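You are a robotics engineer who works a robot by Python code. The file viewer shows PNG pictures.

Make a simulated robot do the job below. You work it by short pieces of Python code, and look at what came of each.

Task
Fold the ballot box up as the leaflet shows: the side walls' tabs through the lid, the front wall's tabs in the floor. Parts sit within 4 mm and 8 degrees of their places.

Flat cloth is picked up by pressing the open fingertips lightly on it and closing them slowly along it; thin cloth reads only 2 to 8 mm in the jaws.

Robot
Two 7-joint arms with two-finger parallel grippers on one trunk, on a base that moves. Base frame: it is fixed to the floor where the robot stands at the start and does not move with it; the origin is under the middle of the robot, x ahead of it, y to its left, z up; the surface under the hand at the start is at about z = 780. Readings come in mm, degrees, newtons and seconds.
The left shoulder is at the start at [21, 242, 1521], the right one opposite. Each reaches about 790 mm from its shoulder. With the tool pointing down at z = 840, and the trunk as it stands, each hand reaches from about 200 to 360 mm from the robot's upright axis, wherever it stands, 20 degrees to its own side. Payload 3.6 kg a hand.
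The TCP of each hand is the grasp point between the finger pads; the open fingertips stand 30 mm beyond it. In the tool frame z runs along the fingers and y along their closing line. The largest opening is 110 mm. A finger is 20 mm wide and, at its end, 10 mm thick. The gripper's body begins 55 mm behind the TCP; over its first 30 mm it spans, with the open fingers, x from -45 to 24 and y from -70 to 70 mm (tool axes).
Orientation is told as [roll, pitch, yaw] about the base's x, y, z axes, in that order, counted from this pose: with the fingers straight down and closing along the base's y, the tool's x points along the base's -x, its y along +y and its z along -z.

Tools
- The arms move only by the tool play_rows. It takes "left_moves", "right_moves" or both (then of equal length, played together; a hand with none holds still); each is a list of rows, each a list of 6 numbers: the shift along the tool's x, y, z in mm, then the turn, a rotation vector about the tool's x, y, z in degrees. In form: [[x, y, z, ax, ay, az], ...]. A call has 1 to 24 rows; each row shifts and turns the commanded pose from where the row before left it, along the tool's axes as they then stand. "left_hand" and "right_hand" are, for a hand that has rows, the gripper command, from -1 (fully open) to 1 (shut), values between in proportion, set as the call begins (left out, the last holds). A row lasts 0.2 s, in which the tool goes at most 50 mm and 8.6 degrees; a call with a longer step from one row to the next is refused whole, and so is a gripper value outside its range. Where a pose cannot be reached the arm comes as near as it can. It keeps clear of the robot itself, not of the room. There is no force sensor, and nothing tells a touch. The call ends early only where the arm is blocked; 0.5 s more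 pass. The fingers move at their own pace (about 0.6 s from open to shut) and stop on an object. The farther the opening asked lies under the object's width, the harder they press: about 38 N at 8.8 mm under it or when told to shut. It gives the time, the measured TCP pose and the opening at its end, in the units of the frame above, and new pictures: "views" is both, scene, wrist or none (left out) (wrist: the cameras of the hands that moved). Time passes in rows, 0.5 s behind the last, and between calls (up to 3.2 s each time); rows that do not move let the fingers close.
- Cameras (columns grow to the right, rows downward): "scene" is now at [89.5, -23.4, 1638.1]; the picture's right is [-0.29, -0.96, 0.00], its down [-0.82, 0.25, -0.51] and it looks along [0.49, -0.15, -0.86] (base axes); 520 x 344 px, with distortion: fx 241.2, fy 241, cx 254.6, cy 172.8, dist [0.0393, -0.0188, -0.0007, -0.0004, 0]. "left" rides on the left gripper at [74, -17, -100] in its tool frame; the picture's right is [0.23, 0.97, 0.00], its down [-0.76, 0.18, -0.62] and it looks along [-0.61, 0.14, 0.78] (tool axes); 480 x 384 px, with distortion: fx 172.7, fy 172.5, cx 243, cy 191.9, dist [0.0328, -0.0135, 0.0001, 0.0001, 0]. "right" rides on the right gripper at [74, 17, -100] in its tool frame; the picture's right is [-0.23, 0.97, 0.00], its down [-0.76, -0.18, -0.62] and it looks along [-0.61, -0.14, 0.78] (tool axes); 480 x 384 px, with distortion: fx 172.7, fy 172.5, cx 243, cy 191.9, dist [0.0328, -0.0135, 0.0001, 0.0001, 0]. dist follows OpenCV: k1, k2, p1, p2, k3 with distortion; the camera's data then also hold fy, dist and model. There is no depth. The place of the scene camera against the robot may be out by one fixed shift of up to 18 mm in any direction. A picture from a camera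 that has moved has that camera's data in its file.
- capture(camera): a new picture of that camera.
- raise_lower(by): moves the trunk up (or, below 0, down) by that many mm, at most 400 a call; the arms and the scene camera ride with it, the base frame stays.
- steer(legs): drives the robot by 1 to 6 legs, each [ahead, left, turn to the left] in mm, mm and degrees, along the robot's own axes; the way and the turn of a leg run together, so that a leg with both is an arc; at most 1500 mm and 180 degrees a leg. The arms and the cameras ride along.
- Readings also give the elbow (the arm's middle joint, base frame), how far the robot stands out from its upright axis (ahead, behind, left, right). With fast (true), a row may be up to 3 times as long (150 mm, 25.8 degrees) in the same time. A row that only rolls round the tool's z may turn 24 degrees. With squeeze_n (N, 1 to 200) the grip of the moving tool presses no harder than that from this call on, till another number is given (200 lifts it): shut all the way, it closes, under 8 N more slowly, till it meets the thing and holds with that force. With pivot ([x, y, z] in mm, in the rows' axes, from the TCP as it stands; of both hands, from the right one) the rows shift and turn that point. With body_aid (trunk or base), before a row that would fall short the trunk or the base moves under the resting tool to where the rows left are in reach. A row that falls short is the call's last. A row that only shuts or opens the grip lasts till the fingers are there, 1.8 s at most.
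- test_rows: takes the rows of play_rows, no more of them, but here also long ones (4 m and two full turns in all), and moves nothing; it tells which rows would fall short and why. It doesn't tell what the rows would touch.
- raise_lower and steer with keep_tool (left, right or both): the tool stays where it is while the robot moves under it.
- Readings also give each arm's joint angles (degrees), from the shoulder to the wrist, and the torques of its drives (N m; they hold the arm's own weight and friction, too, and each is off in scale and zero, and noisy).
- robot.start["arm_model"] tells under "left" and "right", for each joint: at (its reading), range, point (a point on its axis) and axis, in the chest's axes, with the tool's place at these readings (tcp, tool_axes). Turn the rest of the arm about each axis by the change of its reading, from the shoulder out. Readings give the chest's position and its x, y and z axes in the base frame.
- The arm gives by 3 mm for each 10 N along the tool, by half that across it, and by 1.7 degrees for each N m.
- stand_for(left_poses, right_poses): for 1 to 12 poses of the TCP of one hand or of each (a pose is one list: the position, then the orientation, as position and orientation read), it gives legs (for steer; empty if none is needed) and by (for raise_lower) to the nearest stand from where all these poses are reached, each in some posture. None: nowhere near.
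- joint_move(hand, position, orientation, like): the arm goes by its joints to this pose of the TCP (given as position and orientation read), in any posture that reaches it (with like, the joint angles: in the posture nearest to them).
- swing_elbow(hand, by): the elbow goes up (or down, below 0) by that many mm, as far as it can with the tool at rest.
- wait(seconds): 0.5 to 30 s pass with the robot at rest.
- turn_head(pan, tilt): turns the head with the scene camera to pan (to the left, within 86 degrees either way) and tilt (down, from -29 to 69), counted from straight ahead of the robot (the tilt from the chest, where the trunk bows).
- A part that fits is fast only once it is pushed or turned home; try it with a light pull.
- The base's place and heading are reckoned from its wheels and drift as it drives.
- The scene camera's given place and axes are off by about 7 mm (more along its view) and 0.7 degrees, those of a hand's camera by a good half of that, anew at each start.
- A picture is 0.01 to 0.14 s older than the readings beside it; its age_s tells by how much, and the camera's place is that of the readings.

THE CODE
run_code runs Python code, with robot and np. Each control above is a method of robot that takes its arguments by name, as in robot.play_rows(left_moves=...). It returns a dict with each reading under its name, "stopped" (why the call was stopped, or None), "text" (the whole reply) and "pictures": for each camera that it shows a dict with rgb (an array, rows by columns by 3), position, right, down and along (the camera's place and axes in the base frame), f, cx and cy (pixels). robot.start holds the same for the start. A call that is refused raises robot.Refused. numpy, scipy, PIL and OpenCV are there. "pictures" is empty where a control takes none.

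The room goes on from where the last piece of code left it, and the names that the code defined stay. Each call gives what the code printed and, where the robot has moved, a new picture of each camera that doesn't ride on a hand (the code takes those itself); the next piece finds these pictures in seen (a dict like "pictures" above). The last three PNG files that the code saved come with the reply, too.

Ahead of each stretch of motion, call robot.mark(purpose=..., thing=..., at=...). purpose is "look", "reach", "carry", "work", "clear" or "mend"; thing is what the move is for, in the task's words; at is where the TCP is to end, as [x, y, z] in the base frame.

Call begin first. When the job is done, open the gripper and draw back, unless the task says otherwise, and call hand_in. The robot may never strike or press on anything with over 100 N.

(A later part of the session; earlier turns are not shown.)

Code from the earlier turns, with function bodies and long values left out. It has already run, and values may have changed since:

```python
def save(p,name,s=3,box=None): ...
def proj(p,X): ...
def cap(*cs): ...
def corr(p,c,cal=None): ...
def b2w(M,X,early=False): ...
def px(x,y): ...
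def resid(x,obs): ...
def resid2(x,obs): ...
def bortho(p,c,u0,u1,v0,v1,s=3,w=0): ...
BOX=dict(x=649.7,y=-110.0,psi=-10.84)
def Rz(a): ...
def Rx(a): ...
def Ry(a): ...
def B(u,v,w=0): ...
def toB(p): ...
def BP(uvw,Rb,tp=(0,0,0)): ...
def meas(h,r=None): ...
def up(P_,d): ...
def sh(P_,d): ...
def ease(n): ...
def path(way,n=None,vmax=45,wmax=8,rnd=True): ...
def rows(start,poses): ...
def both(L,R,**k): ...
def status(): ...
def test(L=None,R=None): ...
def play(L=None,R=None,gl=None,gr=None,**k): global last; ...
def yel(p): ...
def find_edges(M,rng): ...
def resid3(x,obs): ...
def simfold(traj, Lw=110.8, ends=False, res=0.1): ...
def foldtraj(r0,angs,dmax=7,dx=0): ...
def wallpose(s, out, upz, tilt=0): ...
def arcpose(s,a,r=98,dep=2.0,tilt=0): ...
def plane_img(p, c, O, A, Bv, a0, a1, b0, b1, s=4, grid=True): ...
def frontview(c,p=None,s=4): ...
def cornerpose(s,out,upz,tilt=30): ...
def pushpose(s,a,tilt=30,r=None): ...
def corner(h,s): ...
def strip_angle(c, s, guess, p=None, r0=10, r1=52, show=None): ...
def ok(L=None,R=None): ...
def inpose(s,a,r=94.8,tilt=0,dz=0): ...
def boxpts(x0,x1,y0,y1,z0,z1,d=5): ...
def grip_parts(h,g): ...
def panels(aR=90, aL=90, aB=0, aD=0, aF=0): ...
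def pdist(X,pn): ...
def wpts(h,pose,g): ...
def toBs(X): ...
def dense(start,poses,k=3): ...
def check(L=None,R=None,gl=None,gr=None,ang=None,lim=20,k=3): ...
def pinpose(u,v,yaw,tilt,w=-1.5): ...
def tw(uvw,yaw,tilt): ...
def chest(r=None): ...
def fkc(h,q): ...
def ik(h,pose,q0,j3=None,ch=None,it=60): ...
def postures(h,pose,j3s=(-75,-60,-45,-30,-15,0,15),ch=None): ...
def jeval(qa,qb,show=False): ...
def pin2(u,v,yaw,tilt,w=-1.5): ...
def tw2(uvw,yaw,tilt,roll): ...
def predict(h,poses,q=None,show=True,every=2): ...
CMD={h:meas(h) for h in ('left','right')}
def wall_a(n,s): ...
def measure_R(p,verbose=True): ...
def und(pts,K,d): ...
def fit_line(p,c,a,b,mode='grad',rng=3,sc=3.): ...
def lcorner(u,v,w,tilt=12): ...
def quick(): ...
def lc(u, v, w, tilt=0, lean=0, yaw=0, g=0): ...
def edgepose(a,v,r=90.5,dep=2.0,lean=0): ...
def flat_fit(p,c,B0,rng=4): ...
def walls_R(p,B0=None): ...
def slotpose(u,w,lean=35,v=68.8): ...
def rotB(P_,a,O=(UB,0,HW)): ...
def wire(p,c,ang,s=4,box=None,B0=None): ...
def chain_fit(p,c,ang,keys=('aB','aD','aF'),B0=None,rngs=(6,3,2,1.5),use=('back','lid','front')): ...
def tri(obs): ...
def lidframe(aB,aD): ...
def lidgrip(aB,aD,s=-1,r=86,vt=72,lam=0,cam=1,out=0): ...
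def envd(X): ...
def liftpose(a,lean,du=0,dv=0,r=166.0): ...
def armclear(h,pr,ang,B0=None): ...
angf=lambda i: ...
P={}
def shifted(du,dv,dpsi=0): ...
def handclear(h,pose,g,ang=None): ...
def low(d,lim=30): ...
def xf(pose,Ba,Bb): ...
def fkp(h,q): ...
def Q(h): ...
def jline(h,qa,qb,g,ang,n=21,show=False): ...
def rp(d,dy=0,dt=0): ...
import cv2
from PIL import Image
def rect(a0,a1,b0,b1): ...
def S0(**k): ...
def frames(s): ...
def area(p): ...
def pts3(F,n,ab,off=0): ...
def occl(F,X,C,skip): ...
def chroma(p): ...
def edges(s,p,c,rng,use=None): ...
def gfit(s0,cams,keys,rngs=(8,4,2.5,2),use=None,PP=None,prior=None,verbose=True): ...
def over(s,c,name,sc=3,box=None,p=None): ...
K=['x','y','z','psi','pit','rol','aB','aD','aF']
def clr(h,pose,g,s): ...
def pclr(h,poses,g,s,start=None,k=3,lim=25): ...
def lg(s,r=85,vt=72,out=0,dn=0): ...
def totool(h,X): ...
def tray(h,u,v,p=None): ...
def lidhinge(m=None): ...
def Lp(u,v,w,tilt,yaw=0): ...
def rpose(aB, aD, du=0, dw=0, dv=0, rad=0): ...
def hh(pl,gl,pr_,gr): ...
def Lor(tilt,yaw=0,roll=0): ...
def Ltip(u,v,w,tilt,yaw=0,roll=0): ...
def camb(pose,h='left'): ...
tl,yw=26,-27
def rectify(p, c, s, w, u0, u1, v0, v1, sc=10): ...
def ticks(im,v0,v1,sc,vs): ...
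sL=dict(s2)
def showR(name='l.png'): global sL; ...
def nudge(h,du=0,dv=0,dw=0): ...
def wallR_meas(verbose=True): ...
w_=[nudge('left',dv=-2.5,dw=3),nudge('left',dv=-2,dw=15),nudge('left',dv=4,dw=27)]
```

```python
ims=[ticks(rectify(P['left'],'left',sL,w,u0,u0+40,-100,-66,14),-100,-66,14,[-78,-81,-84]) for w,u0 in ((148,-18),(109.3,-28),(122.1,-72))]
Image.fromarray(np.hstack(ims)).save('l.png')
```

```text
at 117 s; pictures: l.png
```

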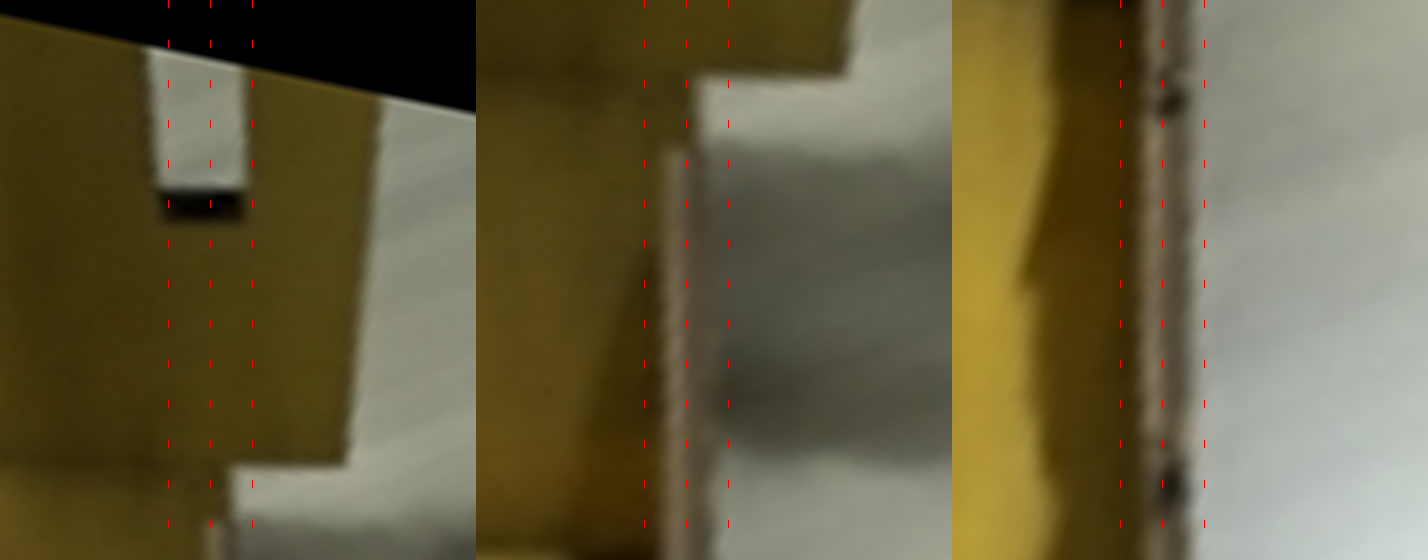

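```python
L0=CMD['left']; sU=S0(aB=88,aD=1.2,aR=89.7)
def Lside(u,v,w,tilt=80,yaw=-90,spin=0):
    R_=Lor(tilt,yaw)@Rz(spin); return (B(u,v,w)-30*R_[:,2],R_)
for tl2,yw2,tv in [(20,-20,70),(15,-30,84),(10,-45,98),(26,-27,68)]:
    m1=Ltip(-85,tv,140,tl2,yw2)
    way=path([L0,Ltip(-90,-20,138,(tl+tl2)/2,(yw+yw2)/2),m1])
    pr=predict('left',way,show=False)
    print(tl2,yw2,len(way),len(pr),'elbow',[int(x[2][1]) for x in pr],np.round(pr[-1][0]),np.round(pr[-1][2]),'cam',np.round(camb(m1)),pclr('left',way,0,sU,lim=30))
```

```text
20 -20 6 6 elbow [170, 195, 225, 252, 272, 281] [  45.   42.  -42.  137.  101. -128. -106.] [428. 281. 999.] cam [-56.  77. 287.] {'tips/R': (14.6, 0.3), 'tips/L': (19.1, 6.0), 'cam/front': (29.4, 6.0)}
15 -30 6 6 elbow [171, 197, 228, 256, 274, 283] [  48.   42.  -42.  132.  110. -131. -116.] [ 437.  283. 1010.] cam [-44.  80. 285.] {'tips/R': (14.6, 0.3), 'cam/front': (17.1, 6.0), 'tips/L': (18.3, 5.3)}
10 -45 6 6 elbow [172, 199, 230, 256, 274, 281] [  52.   42.  -44.  126.  119. -136. -129.] [ 448.  282. 1021.] cam [-37.  74. 281.] {'cam/front': (12.0, 6.0), 'tips/R': (14.5, 0.3), 'tips/L': (17.9, 5.0)}
26 -27 6 6 elbow [172, 199, 232, 262, 283, 292] [  37.   43.  -36.  139.   95. -118. -123.] [402. 293. 985.] cam [-69.  79. 289.] {'tips/R': (14.7, 0.3), 'tips/L': (18.9, 6.0)}
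at 117 s; pictures: none, as the robot has not moved
```

```python
HFu,HFw=4.8,222.0
def foldpose(a,r=72,tilt=85,yaw=-90,vt=60,off=12.5):
    t=np.radians(a); d=np.array([-np.sin(t),np.cos(t)]); n=np.array([np.cos(t),np.sin(t)])
    c=np.array([HFu,HFw])+r*d+off*n
    return Lside(c[0],vt,c[1],tilt,yaw)
cands={'now':L0,'viewL':Ltip(-85,72,140,24,-27),'viewL2':Ltip(-70,85,140,30,-70),'f0':foldpose(-5),'f60':foldpose(60),'f137':foldpose(137),'press':Ltip(-60,30,118,35,-60)}
for k,p_ in cands.items():
    s_=k+' cam'+str(np.round(camb(p_)))
    for j3 in (-45,-30,-15,0):
        r=ik('left',p_,np.array([40,20,j3,120,85,-125,-110.]),j3)
        s_+='\n    '+('None' if r is None else str(np.round(r[0]).astype(int).tolist())+' e'+str(np.round(r[2]).astype(int).tolist()))
    print(s_)
```

```text
now cam[-77. -82. 280.]
    None
    None
    None
    None
viewL cam[-64.  80. 289.]
    [46, 49, -45, 138, 95, -111, -122] e[419, 310, 1021]
    [35, 37, -30, 138, 100, -130, -119] e[398, 270, 963]
    None
    None
viewL2 cam[-54.  92. 290.]
    [51, 52, -45, 120, 116, -98, 174] e[424, 323, 1044]
    [41, 43, -30, 120, 118, -115, -179] e[413, 293, 996]
    [33, 29, -15, 120, 126, -143, -166] e[401, 234, 943]
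    None
f0 cam[ 41. 183. 378.]
    [64, 35, -45, 75, 174, -105, 136] e[491, 246, 1048]
    [58, 29, -30, 75, 167, -114, 147] e[486, 219, 1019]
    [54, 20, -15, 75, 163, -127, 160] e[483, 180, 994]
    [52, 9, 0, 75, 164, -147, 179] e[482, 132, 981]
f60 cam[-34. 183. 354.]
    [53, 49, -45, 94, 174, -95, 129] e[438, 308, 1041]
    [45, 41, -30, 94, 168, -104, 140] e[431, 283, 1003]
    [40, 30, -15, 94, 164, -117, 155] e[426, 240, 965]
    [38, 17, 0, 94, 167, -139, 177] e[425, 178, 937]
f137 cam[-36. 183. 263.]
    [45, 44, -45, 85, 171, -100, 120] e[424, 290, 1003]
    [38, 37, -30, 85, 165, -110, 132] e[412, 265, 970]
    [33, 27, -15, 85, 162, -124, 146] e[401, 226, 939]
    [31, 15, 0, 85, 165, -146, 167] e[397, 171, 917]
press cam[-52.  51. 267.]
    [43, 46, -45, 125, 99, -90, -174] e[414, 302, 1006]
    [33, 36, -30, 125, 101, -107, -171] e[392, 263, 955]
    [25, 19, -15, 125, 107, -135, -165] e[364, 188, 905]
    None
at 117 s; pictures: none, as the robot has not moved
```

```python
def hook(a,r,tilt,yaw,v,gap=0):
    # place the left fingertips so that they just touch the front wall's outer face at fold angle a, tip centre at radius r
    t=np.radians(a); d=np.array([-np.sin(t),np.cos(t)]); n=np.array([np.cos(t),np.sin(t)])
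    for off in np.arange(45,-5,-.5):
        c=np.array([HFu,HFw])+r*d+off*n; p_=Ltip(c[0],v,c[1],tilt,yaw)
        W=wpts('left',p_,0); X=toBs(np.vstack([W['tips'],W['fing']])); D=X[:,[0,2]]-[HFu,HFw]
        m=(D@d<113)&(D@d>0)
        if m.any() and (D@n)[m].min()<1.5+gap: break
    return p_
def mk(tilts,yaw,v):
    A=[-3,10,25,40,55,70,85,100,115,128,137]; Rr=[97,95,92,88,84,80,77,74,72,70,70]
    return A,[hook(a,r,float(np.interp(a,[0,60,137],tilts)),yaw,v) for a,r in zip(A,Rr)]
for tilts,yaw,v in [((30,25,25),-15,-20),((35,25,25),-25,-20),((30,20,20),-15,-40),((40,30,25),-20,-30)]:
    A,arc=mk(tilts,yaw,v)
    t0=toB(arc[0][0]+30*arc[0][1][:,2])
    wp=[Ltip(-88,-15,175,24,-15),Ltip(-55,v,300,tilts[0],yaw),Ltip(-12,v,352,tilts[0],yaw),Ltip(t0[0]+4,v,348,tilts[0],yaw),arc[0]]
    way=path([L0]+wp)
    pr=predict('left',way+arc[1:],show=False); qs=np.array([x[0] for x in pr])
    print('==',tilts,yaw,v,len(way),len(pr),'tip0',np.round(t0),'elbow',[int(x[2][1]) for x in pr][::2]); print('   min',np.round(qs.min(0)),'max',np.round(qs.max(0)))
    print('  ',pclr('left',way,0,sU,lim=25)); test(way+arc[1:])
```

```text
== (30, 25, 25) -15 -20 10 20 tip0 [ 36. -20. 317.] elbow [168, 212, 199, 176, 140, 159, 185, 196, 198, 190]
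   min [  50.   16.  -63.  114.   92. -143.  -84.] max [  89.   29.  -48.  142.  129. -138.  -66.]
   {'fing/front': (1.9, 10.0), 'tips/front': (6.8, 10.0), 'tips/R': (16.6, 0.3)}
every row is in reach
== (35, 25, 25) -25 -20 10 20 tip0 [ 39. -20. 317.] elbow [168, 213, 205, 180, 140, 160, 190, 201, 202, 192]
   min [  50.   15.  -63.  116.   92. -140.  -97.] max [  81.   29.  -40.  142.  126. -136.  -73.]
   {'fing/front': (0.6, 10.0), 'tips/front': (7.4, 7.7), 'tips/R': (16.6, 0.3)}
every row is in reach
== (30, 20, 20) -15 -40 10 20 tip0 [ 36. -40. 317.] elbow [168, 211, 184, 158, 124, 142, 164, 172, 174, 169]
   min [  50.   13.  -63.  113.   92. -143.  -84.] max [  90.   29.  -50.  142.  130. -138.  -62.]
   {'fing/front': (1.9, 10.0), 'tips/front': (6.7, 8.3), 'tips/R': (16.6, 0.3)}
every row is in reach
== (40, 30, 25) -20 -30 10 20 tip0 [ 42. -30. 317.] elbow [168, 212, 199, 172, 131, 152, 182, 193, 193, 183]
   min [  50.   14.  -63.  120.   92. -141.  -93.] max [  80.   29.  -40.  144.  120. -137.  -72.]
   {'fing/front': (0.8, 10.0), 'tips/front': (6.8, 7.7), 'tips/R': (16.6, 0.3)}
every row is in reach
at 117 s; pictures: scene
```

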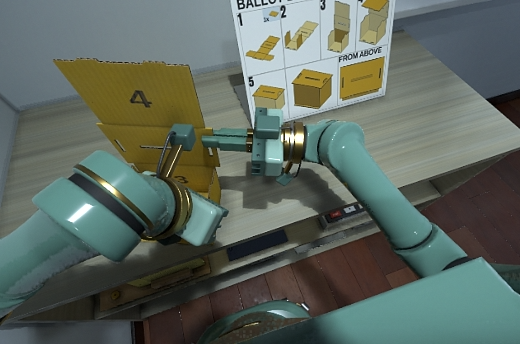

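```python
A,arc=mk((26,22,22),-12,-12)
V1=Ltip(-84,-8,165,23,-12)
way=path([L0,V1]); pr=predict('left',way,show=False); print([int(x[2][1]) for x in pr],np.round(pr[-1][0]),pclr('left',way,0,sU))
ok(way)
robot.mark(purpose="reach",thing="front wall",at=[float(x) for x in arc[0][0]])
play(way)
cap('left','scene')
sL=gfit(dict(sL,aR=89.7,aL=89.5),['left'],['x','y','z','psi','pit','rol','aR','aL','aB'],prior=dict(x=4,y=4,z=3,psi=1,pit=1,rol=1))
print(np.round(toB(corr(P['left'],'left')['position']),1))
save(P['left'],'r.png',2)
ims=[ticks(rectify(P['left'],'left',sL,109.3,-112,16,v0,v0+50,8),v0,v0+50,8,vs) for v0,vs in ((58,[78.5,81.5,92]),(-108,[-78.5,-81.5,-92]))]
Image.fromarray(np.hstack(ims)).save('l.png')
```

```text
[185, 215] [  58.   30.  -59.  141.  104. -140.  -71.] {'tips/R': (19.6, 0.3)}
every row is in reach
left pos [517.6 -84.1 977.9] box [-91.8  -5.5 194.4] ori [0.1, 22.9, 141.7] err(box) [3.6 0.1 1.8] [-0.1  0.1  0.1] grip 0.1
   q [59.6, 30.3, -59.5, 140.2, 103.9, -137.9, -72.2] tq [9.56, 1.54, 4.85, 1.94, -0.29, -0.16, 0.02] elbow [485.4, 216.3, 1020.9]
right pos [ 560.  -214.2  979.4] box [   4.  -103.2  195.9] ori [124.8, -89.1, -61.2] err(box) [-0.1 -0.8  4.8] [ 0.5 -0.3  0.1] grip 2.8
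   q [9.5, 19.5, -17.7, 120.2, 102.4, -55.3, -42.1] tq [3.11, 2.04, 0.83, 3.13, -0.37, -0.52, 0.08] elbow [214.4, -473.0, 889.3]
t 117.8 chest [199.0, -130.8, 1185.8] stopped None []
['left'] x=602.6(0.3) y=-118.6(0.5) z=-1.0(0.3) psi=-25.8(0.1) pit=-0.6(0.2) rol=0.3(0.2) aR=91.7(0.2) aL=89.0(0.2) aB=88.9(0.2) med 0.14 {'L': 20, 'back': 1, 'lid': 60, 'floor': 18, 'R': 24}
[-60.    4.3 311.3]
at 118 s; pictures: scene, r.png, l.png
```

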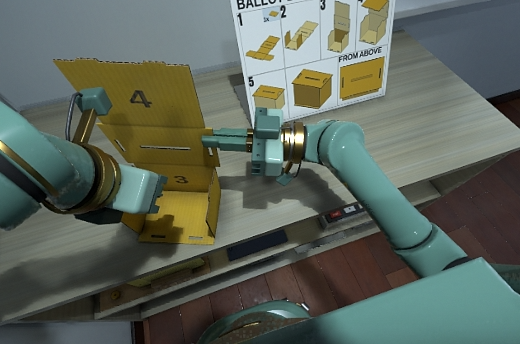

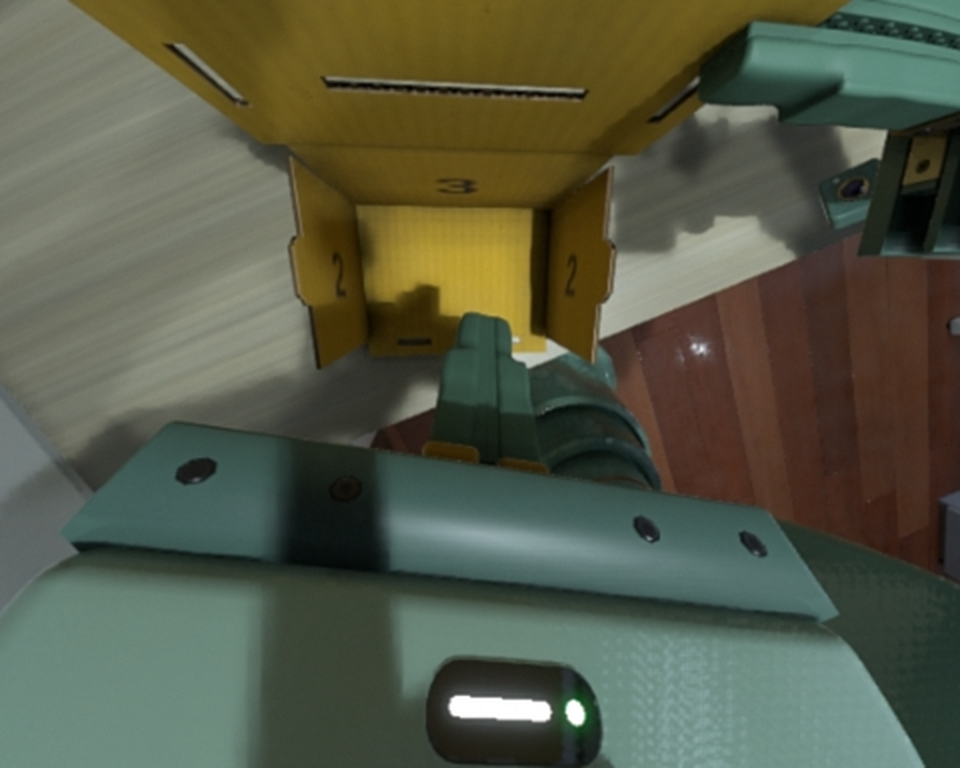

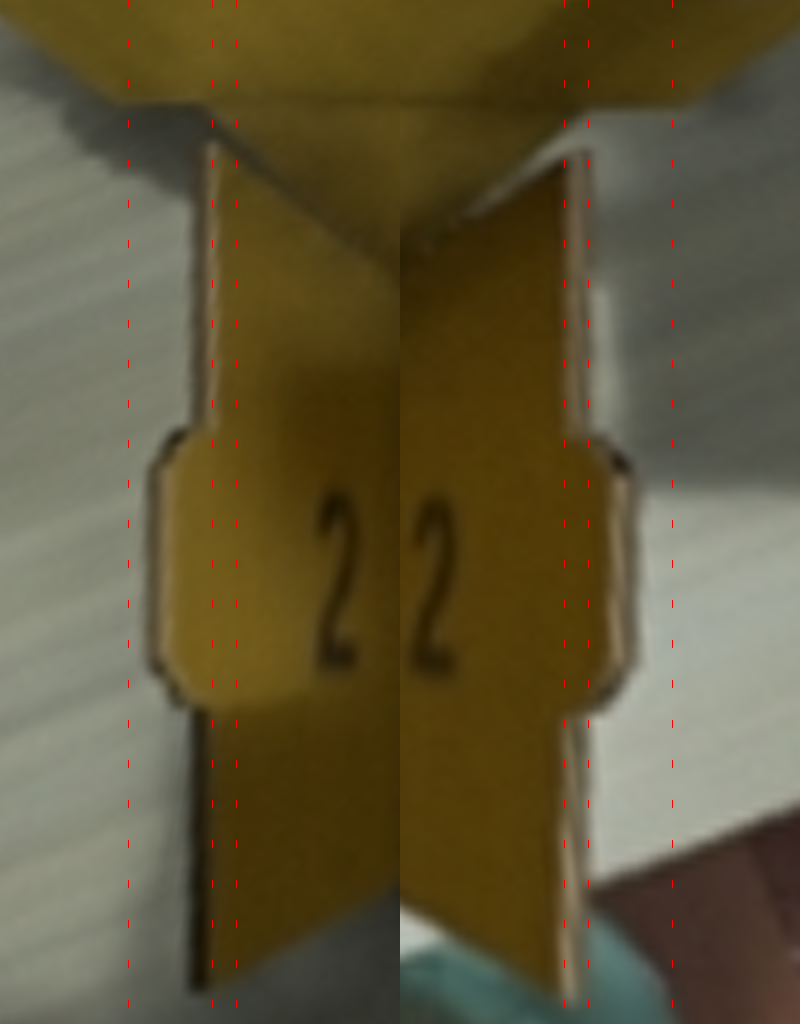

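```python
p=P['left']; pc=corr(p,'left')
# refine the camera-to-lid relation with the lid alone, then look at both walls in that frame
t=gfit(dict(sL,psi=-26.3,pit=0,rol=0,z=0,aB=88,aD=1.2),['left'],['x','y','z','psi','rol','pit'],use=('floor','back','lid','front'),rngs=(5,3,2,1.5),prior=dict(x=4,y=4,z=3,psi=.7,pit=.7,rol=.7))
over(t,'left','r.png',4,(60,0,380,200))
def rectP(p,c,s,n,a0,a1,b0,b1,sc,off=0):
    pc=corr(p,c); o,a,b=frames(s)[n]
    U,V=np.meshgrid(np.arange(a1,a0,-1/sc),np.arange(b1,b0,-1/sc),indexing='ij')
    X=o+U.reshape(-1,1)*a+V.reshape(-1,1)*b+off*np.cross(a,b)
    x=proj(pc,X).reshape(*U.shape,2).astype(np.float32)
    return cv2.remap(p['rgb'],x[...,0],x[...,1],cv2.INTER_CUBIC)
top=[ticks(rectP(p,'left',t,'lid',-15,80,v0,v0+40,6,1.5)[:, :],v0,v0+40,6,vs) for v0,vs in ((62,[77.5,83.5,92.5]),(-102,[-77.5,-83.5,-92.5]))]
bot=[ticks(rectify(p,'left',t,109.3,-75,10,v0,v0+40,6),v0,v0+40,6,vs) for v0,vs in ((62,[77.5,83.5,92.5]),(-102,[-77.5,-83.5,-92.5]))]
im=np.vstack([np.hstack(top),np.hstack(bot)]); Image.fromarray(cv2.resize(im,None,fx=2,fy=1,interpolation=cv2.INTER_NEAREST)).save('l.png')
```

```text
['left'] x=602.5(0.4) y=-117.8(0.6) z=-1.1(0.3) psi=-26.0(0.1) rol=0.4(0.3) pit=0.1(0.1) med 0.11 {'back': 2, 'lid': 54, 'floor': 18}
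at 118 s; pictures: r.png, l.png
```

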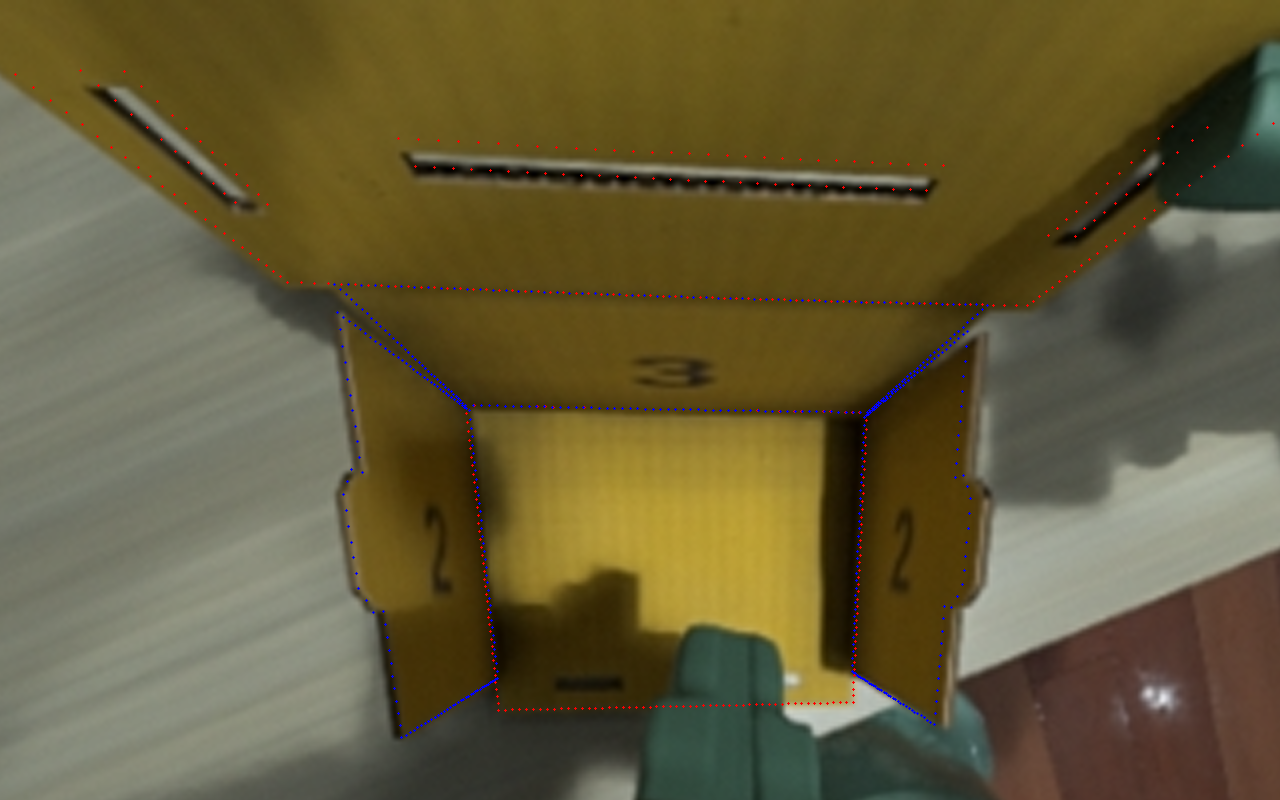

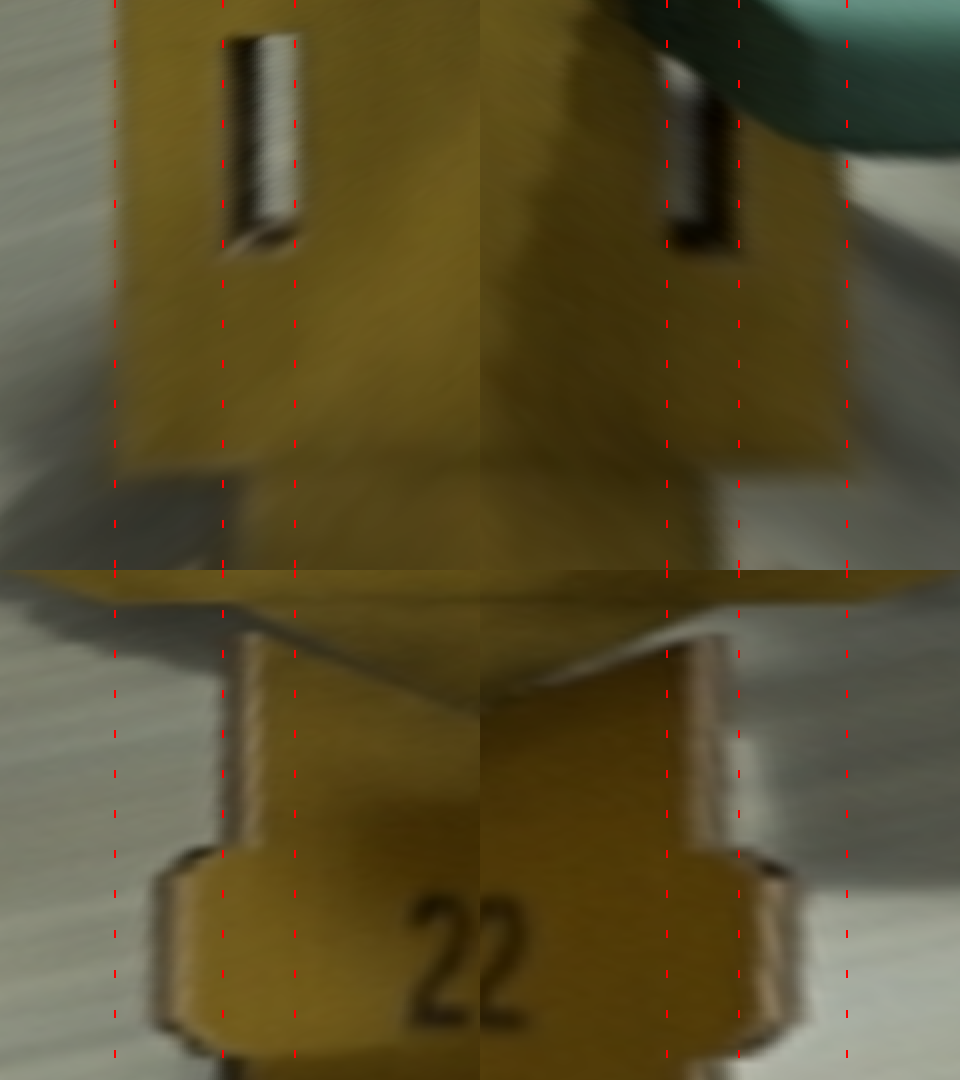

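```python
L0=CMD['left']; sV=dict(t,aL=88.8,aR=89.6,z=0,pit=0,rol=0)
def padpose(u,v,w,tilt,yaw,roll,g):
    # the left (outer) finger's pad, at its tip, goes to (u,v,w)
    R_=Lor(tilt,yaw,roll); return (B(u,v,w)-R_@np.array([0,-g/2,30.]),R_)
for tl_,yw_,rl_ in [(20,0,0),(12,0,0),(15,10,0),(15,0,8),(12,8,8),(18,15,5)]:
    T_=padpose(-90,90,102,tl_,yw_,rl_,106)
    way=path([L0,up(T_,35),T_],vmax=35)
    pr=predict('left',way,show=False)
    print(tl_,yw_,rl_,len(way),len(pr),'elbow',[int(x[2][1]) for x in pr],np.round(pr[-1][0]),np.round(pr[-1][2]),'cam',np.round(camb(T_)),pclr('left',way,106,sV,lim=20))
```

```text
20 0 0 4 4 elbow [228, 246, 251, 251] [  46.   36.  -57.  138.   89. -133.  -76.] [435. 251. 980.] cam [-65.  54. 249.] {'tips/L': (4.8, 3.7), 'fing/L': (7.4, 4.0)}
12 0 0 5 5 elbow [223, 232, 243, 243, 242] [  53.   35.  -60.  132.  102. -136.  -71.] [ 460.  243. 1001.] cam [-45.  54. 245.] {'tips/L': (4.8, 4.7), 'fing/L': (8.9, 5.0)}
15 10 0 6 6 elbow [221, 226, 232, 238, 238, 238] [  55.   34.  -63.  132.   98. -136.  -61.] [ 465.  238. 1004.] cam [-46.  61. 247.] {'tips/L': (2.8, 6.0), 'fing/L': (7.0, 6.0), 'cam/front': (19.3, 6.0)}
15 0 8 5 5 elbow [221, 225, 229, 230, 230] [  57.   33.  -69.  133.   99. -142.  -63.] [ 473.  230. 1008.] cam [-52.  34. 240.] {'tips/L': (3.7, 5.0), 'fing/L': (7.1, 5.0)}
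12 8 8 6 6 elbow [219, 220, 220, 219, 220, 220] [  62.   31.  -73.  129.  104. -142.  -53.] [ 489.  220. 1024.] cam [-40.  41. 239.] {'tips/L': (2.4, 6.0), 'fing/L': (6.7, 6.0), 'cam/front': (13.9, 6.0), 'cam/lid': (16.5, 6.0)}
18 15 5 7 7 elbow [219, 221, 223, 224, 224, 225, 225] [  59.   32.  -71.  132.   96. -141.  -48.] [ 479.  226. 1013.] cam [-52.  50. 246.] {'tips/L': (0.9, 7.0), 'fing/L': (5.0, 7.0)}
at 118 s; pictures: none, as the robot has not moved
```

```python
T_=padpose(-90,92.5,102.5,15,10,10,104)
way=path([L0,padpose(-90,94,140,15,10,10,104),T_],vmax=35)
pr=predict('left',way,show=False); print([int(x[2][1]) for x in pr],np.round(pr[-1][2]),pclr('left',way,104,sV,lim=20))
assert max(x[2][1] for x in pr)<=223
ok(way)
robot.mark(purpose="reach",thing="left side wall",at=[float(x) for x in T_[0]])
play(way,gl=104)
def showL():
    global t
    cap('left'); p=P['left']
    t=gfit(t,['left'],['x','y','z','psi'],use=('floor','back','lid','front'),rngs=(4,3,2,1.5),prior=dict(x=4,y=4,z=3,psi=.7))
    im=ticks(rectify(p,'left',t,109.3,-112,16,66,104,8),66,104,8,[77.5,83.5,92.5])
    Image.fromarray(np.hstack([im,cv2.resize(p['rgb'][0:240,90:270],(768,1024),interpolation=cv2.INTER_CUBIC)])).save('l.png')
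showL()
```

```text
[219, 220, 221, 219, 219, 219] [ 489.  220. 1024.] {'tips/L': (3.9, 6.0), 'fing/L': (6.8, 6.0), 'cam/front': (19.6, 6.0)}
every row is in reach
left pos [540.8 -46.7 903.9] box [-87.7  38.3 120.4] ori [-10.4, 16.4, 161.0] err(box) [ 0.9  2.6 -1.5] [0.1 0.1 0.2] grip 103.7
   q [64.7, 31.8, -77.8, 129.9, 99.0, -140.6, -50.2] tq [10.36, 2.36, 6.07, 3.01, -0.45, -0.23, -0.03] elbow [494.0, 220.7, 1034.5]
right pos [ 560.1 -214.1  979.4] box [   4.  -103.1  195.9] ori [123.5, -89.2, -60.0] err(box) [-0.  -0.7  4.8] [ 0.4 -0.3 -0. ] grip 2.8
   q [9.4, 19.4, -17.7, 120.1, 102.5, -55.3, -42.3] tq [3.69, 3.05, 0.52, 3.44, -0.45, -0.64, 0.14] elbow [212.9, -473.6, 891.3]
t 119.3 chest [198.8, -130.7, 1186.6] stopped None []
['left'] x=601.9(0.3) y=-118.2(0.6) z=0.2(0.2) psi=-25.9(0.2) med 0.11 {'back': 7, 'lid': 3, 'floor': 22}
at 119 s; pictures: scene, l.png
```

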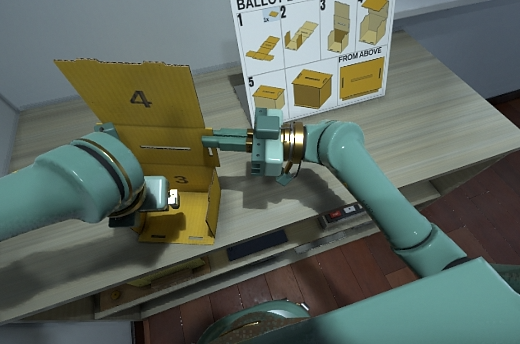

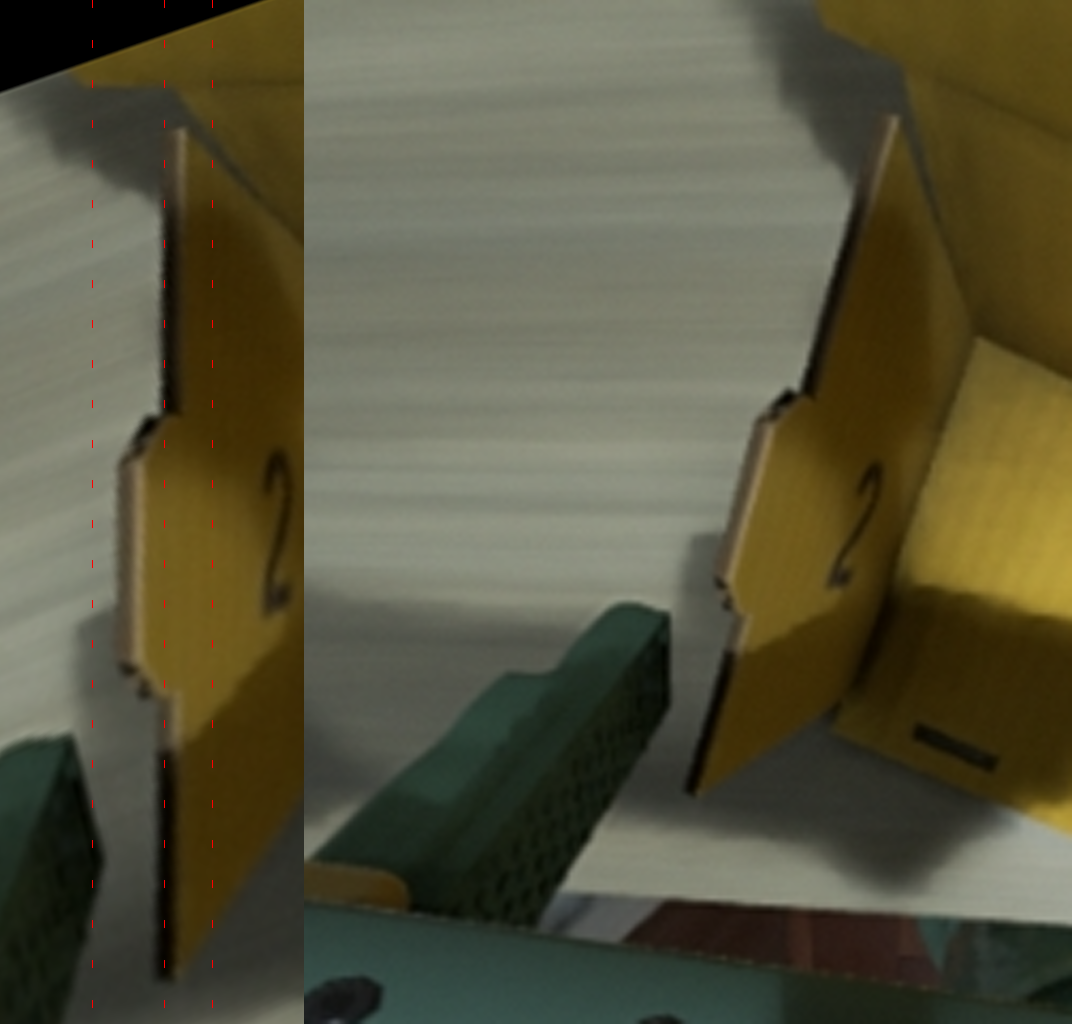

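```python
tref=dict(t)
def wallL(p):
    im=rectify(p,'left',tref,109.3,-112,16,66,104,8).astype(float); br=im.sum(2); vv=104-np.arange(im.shape[1])/8; o=[]
    for u0,u1 in [(-30,-18),(-104,-88)]:
        pr_=br[int((16-u1)*8):int((16-u0)*8)].mean(0); a=np.argmin(np.abs(vv-87)); b=np.argmin(np.abs(vv-76)); j=a+np.argmin(pr_[a:b])
        mid=(pr_[j]+pr_[j+22])/2; k=j+np.argmax(pr_[j:]>mid); o.append(vv[k]+(pr_[k]-mid)/(pr_[k]-pr_[k-1])/8)
    return np.round(o,2)
w0=wallL(P['left']); print('inner edge',w0)
robot.mark(purpose="work",thing="left side wall",at=[float(x) for x in T_[0]])
play([CMD['left']],gl=91)
cap('left'); print('moved in by',w0-wallL(P['left']))
save(P['left'],'l.png',4,(90,0,290,240))
```

```text
inner edge [82.01 82.18]
left pos [540.7 -46.7 903.7] box [-87.8  38.3 120.2] ori [-10.4, 16.4, 161.0] err(box) [ 0.8  2.6 -1.7] [0.1 0.1 0.2] grip 90.6
   q [64.7, 31.8, -77.8, 129.9, 98.9, -140.5, -50.3] tq [10.56, 1.35, 6.04, 3.01, -0.38, -0.23, 0.04] elbow [494.0, 220.7, 1034.5]
right pos [ 560.  -214.   979.4] box [   3.9 -103.   195.9] ori [123.3, -89.1, -59.7] err(box) [-0.2 -0.6  4.8] [ 0.5 -0.2  0.1] grip 2.8
   q [9.4, 19.4, -17.7, 120.1, 102.5, -55.3, -42.3] tq [3.46, 2.44, 0.78, 3.22, -0.38, -0.55, 0.1] elbow [212.9, -473.6, 891.3]
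t 119.8 chest [198.8, -130.6, 1186.7] stopped None []
moved in by [-0.16 -0.04]
at 120 s; pictures: scene, l.png
```

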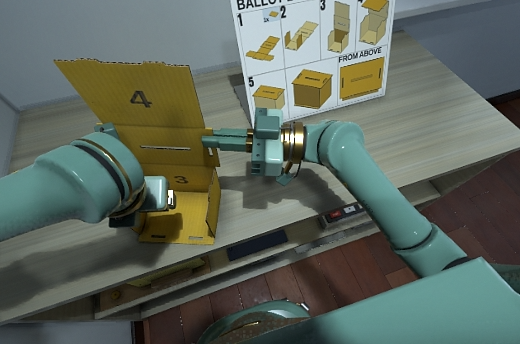

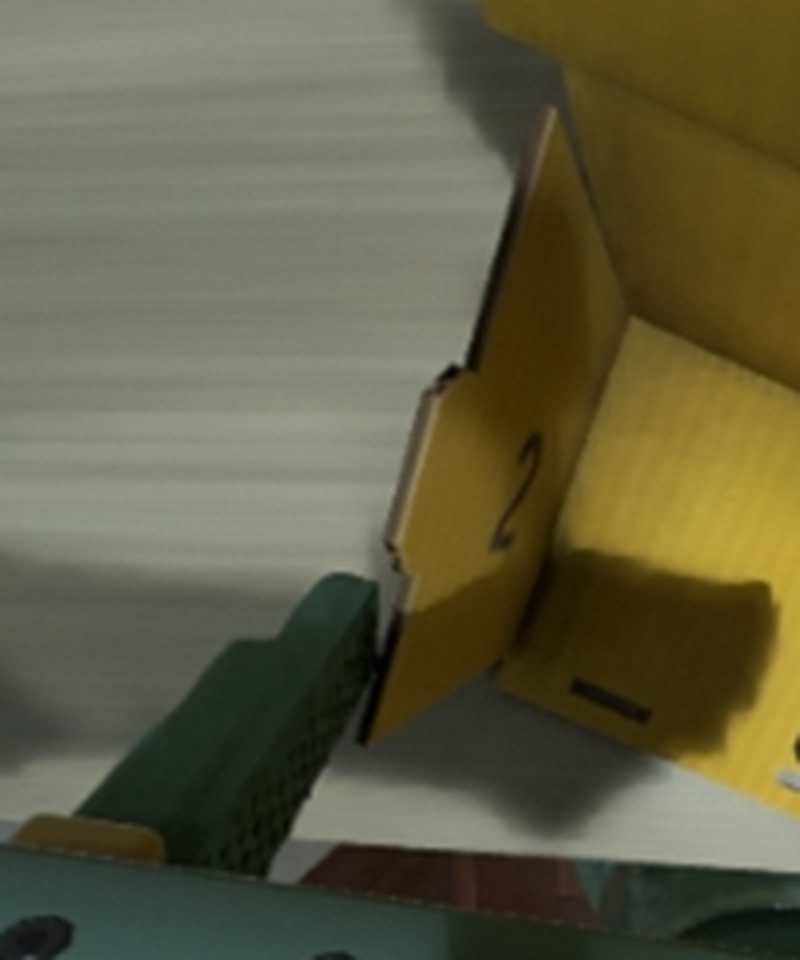

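```python
play([CMD['left']],gl=86)
cap('left'); print('moved in by',w0-wallL(P['left']))
save(P['left'],'l.png',4,(90,0,290,240))
```

```text
left pos [540.7 -46.7 903.5] box [-87.8  38.3 120. ] ori [-10.4, 16.4, 161.0] err(box) [ 0.8  2.6 -1.9] [0.1 0.1 0.2] grip 85.7
   q [64.6, 31.8, -77.8, 129.9, 98.8, -140.5, -50.3] tq [10.79, 1.44, 5.82, 2.75, -0.34, -0.26, 0.03] elbow [493.0, 220.7, 1033.4]
right pos [ 560.  -214.   979.4] box [   3.9 -103.   195.9] ori [122.9, -89.0, -59.5] err(box) [-0.2 -0.6  4.8] [ 0.5 -0.2 -0.1] grip 2.8
   q [9.4, 19.4, -17.7, 120.1, 102.5, -55.3, -42.3] tq [3.52, 2.46, 0.72, 3.23, -0.38, -0.58, 0.09] elbow [212.9, -473.6, 891.3]
t 120.4 chest [198.8, -130.6, 1186.7] stopped None []
moved in by [2.34 2.35]
at 120 s; pictures: scene, l.png
```

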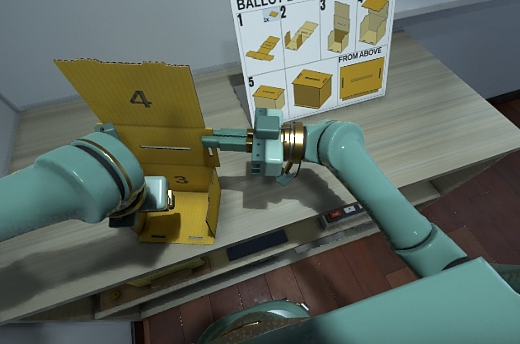

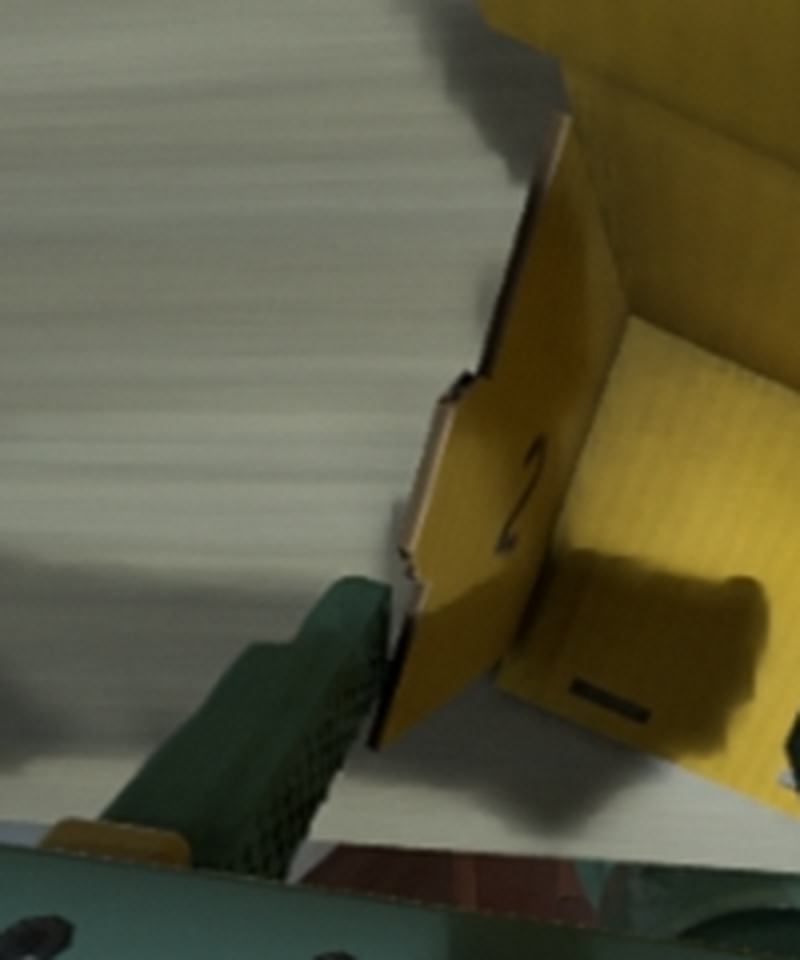

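```python
robot.mark(purpose="clear",thing="left side wall",at=[float(x) for x in T_[0]])
play([CMD['left']],gl=97)
cap('left'); print('moved in by',w0-wallL(P['left']))
```

```text
left pos [540.8 -46.8 904.3] box [-87.6  38.2 120.8] ori [-10.4, 16.4, 161.0] err(box) [ 1.   2.5 -1.1] [0.1 0.1 0.2] grip 96.6
   q [64.8, 31.8, -77.9, 129.9, 99.1, -140.6, -50.2] tq [10.69, 1.73, 5.91, 2.58, -0.4, -0.25, 0.06] elbow [493.9, 221.3, 1032.2]
right pos [ 560.  -214.   979.4] box [   3.9 -103.   195.9] ori [123.1, -89.2, -59.6] err(box) [-0.2 -0.6  4.8] [ 0.4 -0.3 -0. ] grip 2.8
   q [9.4, 19.4, -17.7, 120.1, 102.5, -55.3, -42.3] tq [3.36, 2.52, 0.77, 3.23, -0.41, -0.57, 0.08] elbow [212.9, -473.6, 891.3]
t 121.0 chest [198.8, -130.6, 1186.7] stopped None []
moved in by [0.71 0.7 ]
at 121 s; pictures: scene
```

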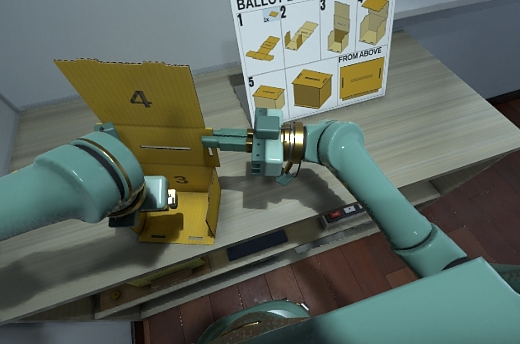

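```python
L0=CMD['left']
A,arc=mk((26,22,22),-12,-12); t0=toB(arc[0][0]+30*arc[0][1][:,2]); print(np.round(t0,1))
w1=[(L0[0]+Rz(BOX['psi'])@np.array([0,0,16.]),L0[1])]; w1+=path([w1[0],Ltip(-84,22,160,18,4,6),Ltip(-72,0,235,24,-6,2)])
w2=path([w1[-1],Ltip(-52,-12,305,26,-12),Ltip(-14,-12,354,26,-12),Ltip(t0[0]+7,-12,350,26,-12),Ltip(t0[0]+6,-12,t0[2],26,-12)])
pr=predict('left',w1+w2+arc[1:],show=False); print([int(x[2][1]) for x in pr])
print(pclr('left',w1,97,sV,lim=25),pclr('left',w2,0,sV,start=w1[-1],lim=25))
test(w1+w2)
```

```text
[ 32.8 -12.  317.7]
[220, 219, 217, 213, 211, 208, 202, 192, 178, 155, 145, 146, 165, 180, 190, 197, 201, 204, 203, 201, 197, 194]
{'tips/L': (1.6, 0.3), 'fing/L': (10.6, 0.3), 'cam/front': (19.6, 0.3)} {'fing/front': (8.1, 7.0), 'tips/front': (11.7, 5.3)}
every row is in reach
at 121 s; pictures: scene
```

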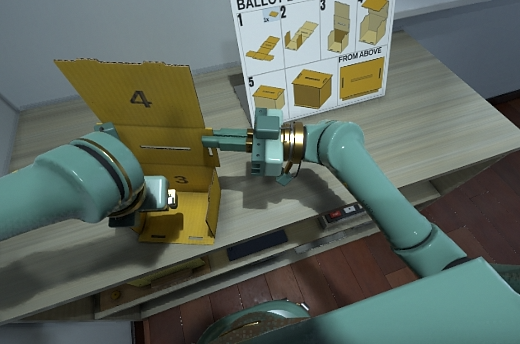

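```python
robot.mark(purpose="reach",thing="front wall",at=[float(x) for x in w2[-1][0]])
play(w1,gl=104)
cap('left'); PV=dict(P)
play(w2,gl=0)
cap('scene','left','right')
s=gfit(sU,['scene','right'],K)
print(low(clr('left',meas('left'),0,s),20))
save(P['scene'],'s.png',3,(0,0,400,300)); save(P['left'],'l.png',2); save(PV['left'],'r.png',2)
```

```text
left pos [ 529.   -80.4 1046.4] box [-83.3   2.9 262.9] ori [-2.1, 23.6, 146.5] err(box) [0.9 2.6 0.5] [-0.   0.2 -0.2] grip 103.8
   q [81.0, 30.8, -64.4, 138.7, 119.1, -136.8, -58.7] tq [11.0, 2.15, 5.95, -0.09, -0.49, -0.15, 0.0] elbow [532.0, 215.3, 1111.4]
right pos [ 560.  -214.   979.3] box [   3.9 -103.   195.8] ori [124.4, -89.0, -60.9] err(box) [-0.2 -0.6  4.7] [ 0.6 -0.2 -0. ] grip 2.8
   q [9.4, 19.4, -17.7, 120.1, 102.5, -55.3, -42.2] tq [3.59, 2.72, 0.77, 3.4, -0.46, -0.6, 0.12] elbow [213.5, -473.9, 885.0]
t 122.4 chest [198.9, -130.6, 1186.4] stopped None []
left pos [ 624.7 -138.1 1129.3] box [ 28.1  -6.3 345.8] ori [0.0, 26.1, 141.6] err(box) [2.1 3.  1.2] [-0.  -0.1  0. ] grip 0.0
   q [87.0, 18.9, -54.0, 111.3, 120.2, -137.2, -81.3] tq [13.67, 1.65, 6.08, 0.89, -0.44, 0.04, 0.06] elbow [552.3, 156.8, 1137.5]
right pos [ 559.9 -213.9  978.5] box [   3.8 -103.   195. ] ori [124.3, -89.1, -60.8] err(box) [-0.3 -0.6  3.9] [ 0.5 -0.3 -0. ] grip 2.8
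   q [9.6, 19.5, -17.7, 120.4, 102.2, -55.3, -41.8] tq [3.1, 2.08, 0.77, 3.09, -0.29, -0.59, 0.05] elbow [215.5, -471.4, 887.3]
t 124.2 chest [200.5, -130.1, 1185.5] stopped None []
['scene', 'right'] x=600.6(0.3) y=-118.8(0.2) z=0.3(0.2) psi=-27.2(0.1) pit=0.4(0.3) rol=-0.0(0.1) aB=87.7(0.2) aD=1.2(0.3) aF=0.6(0.4) med 0.25 {'L': 41, 'back': 23, 'lid': 121, 'front': 66, 'floor': 46, 'R': 5}
{'fing/front': 12, 'tips/front': 16}
at 124 s; pictures: scene, s.png, l.png, r.png
```

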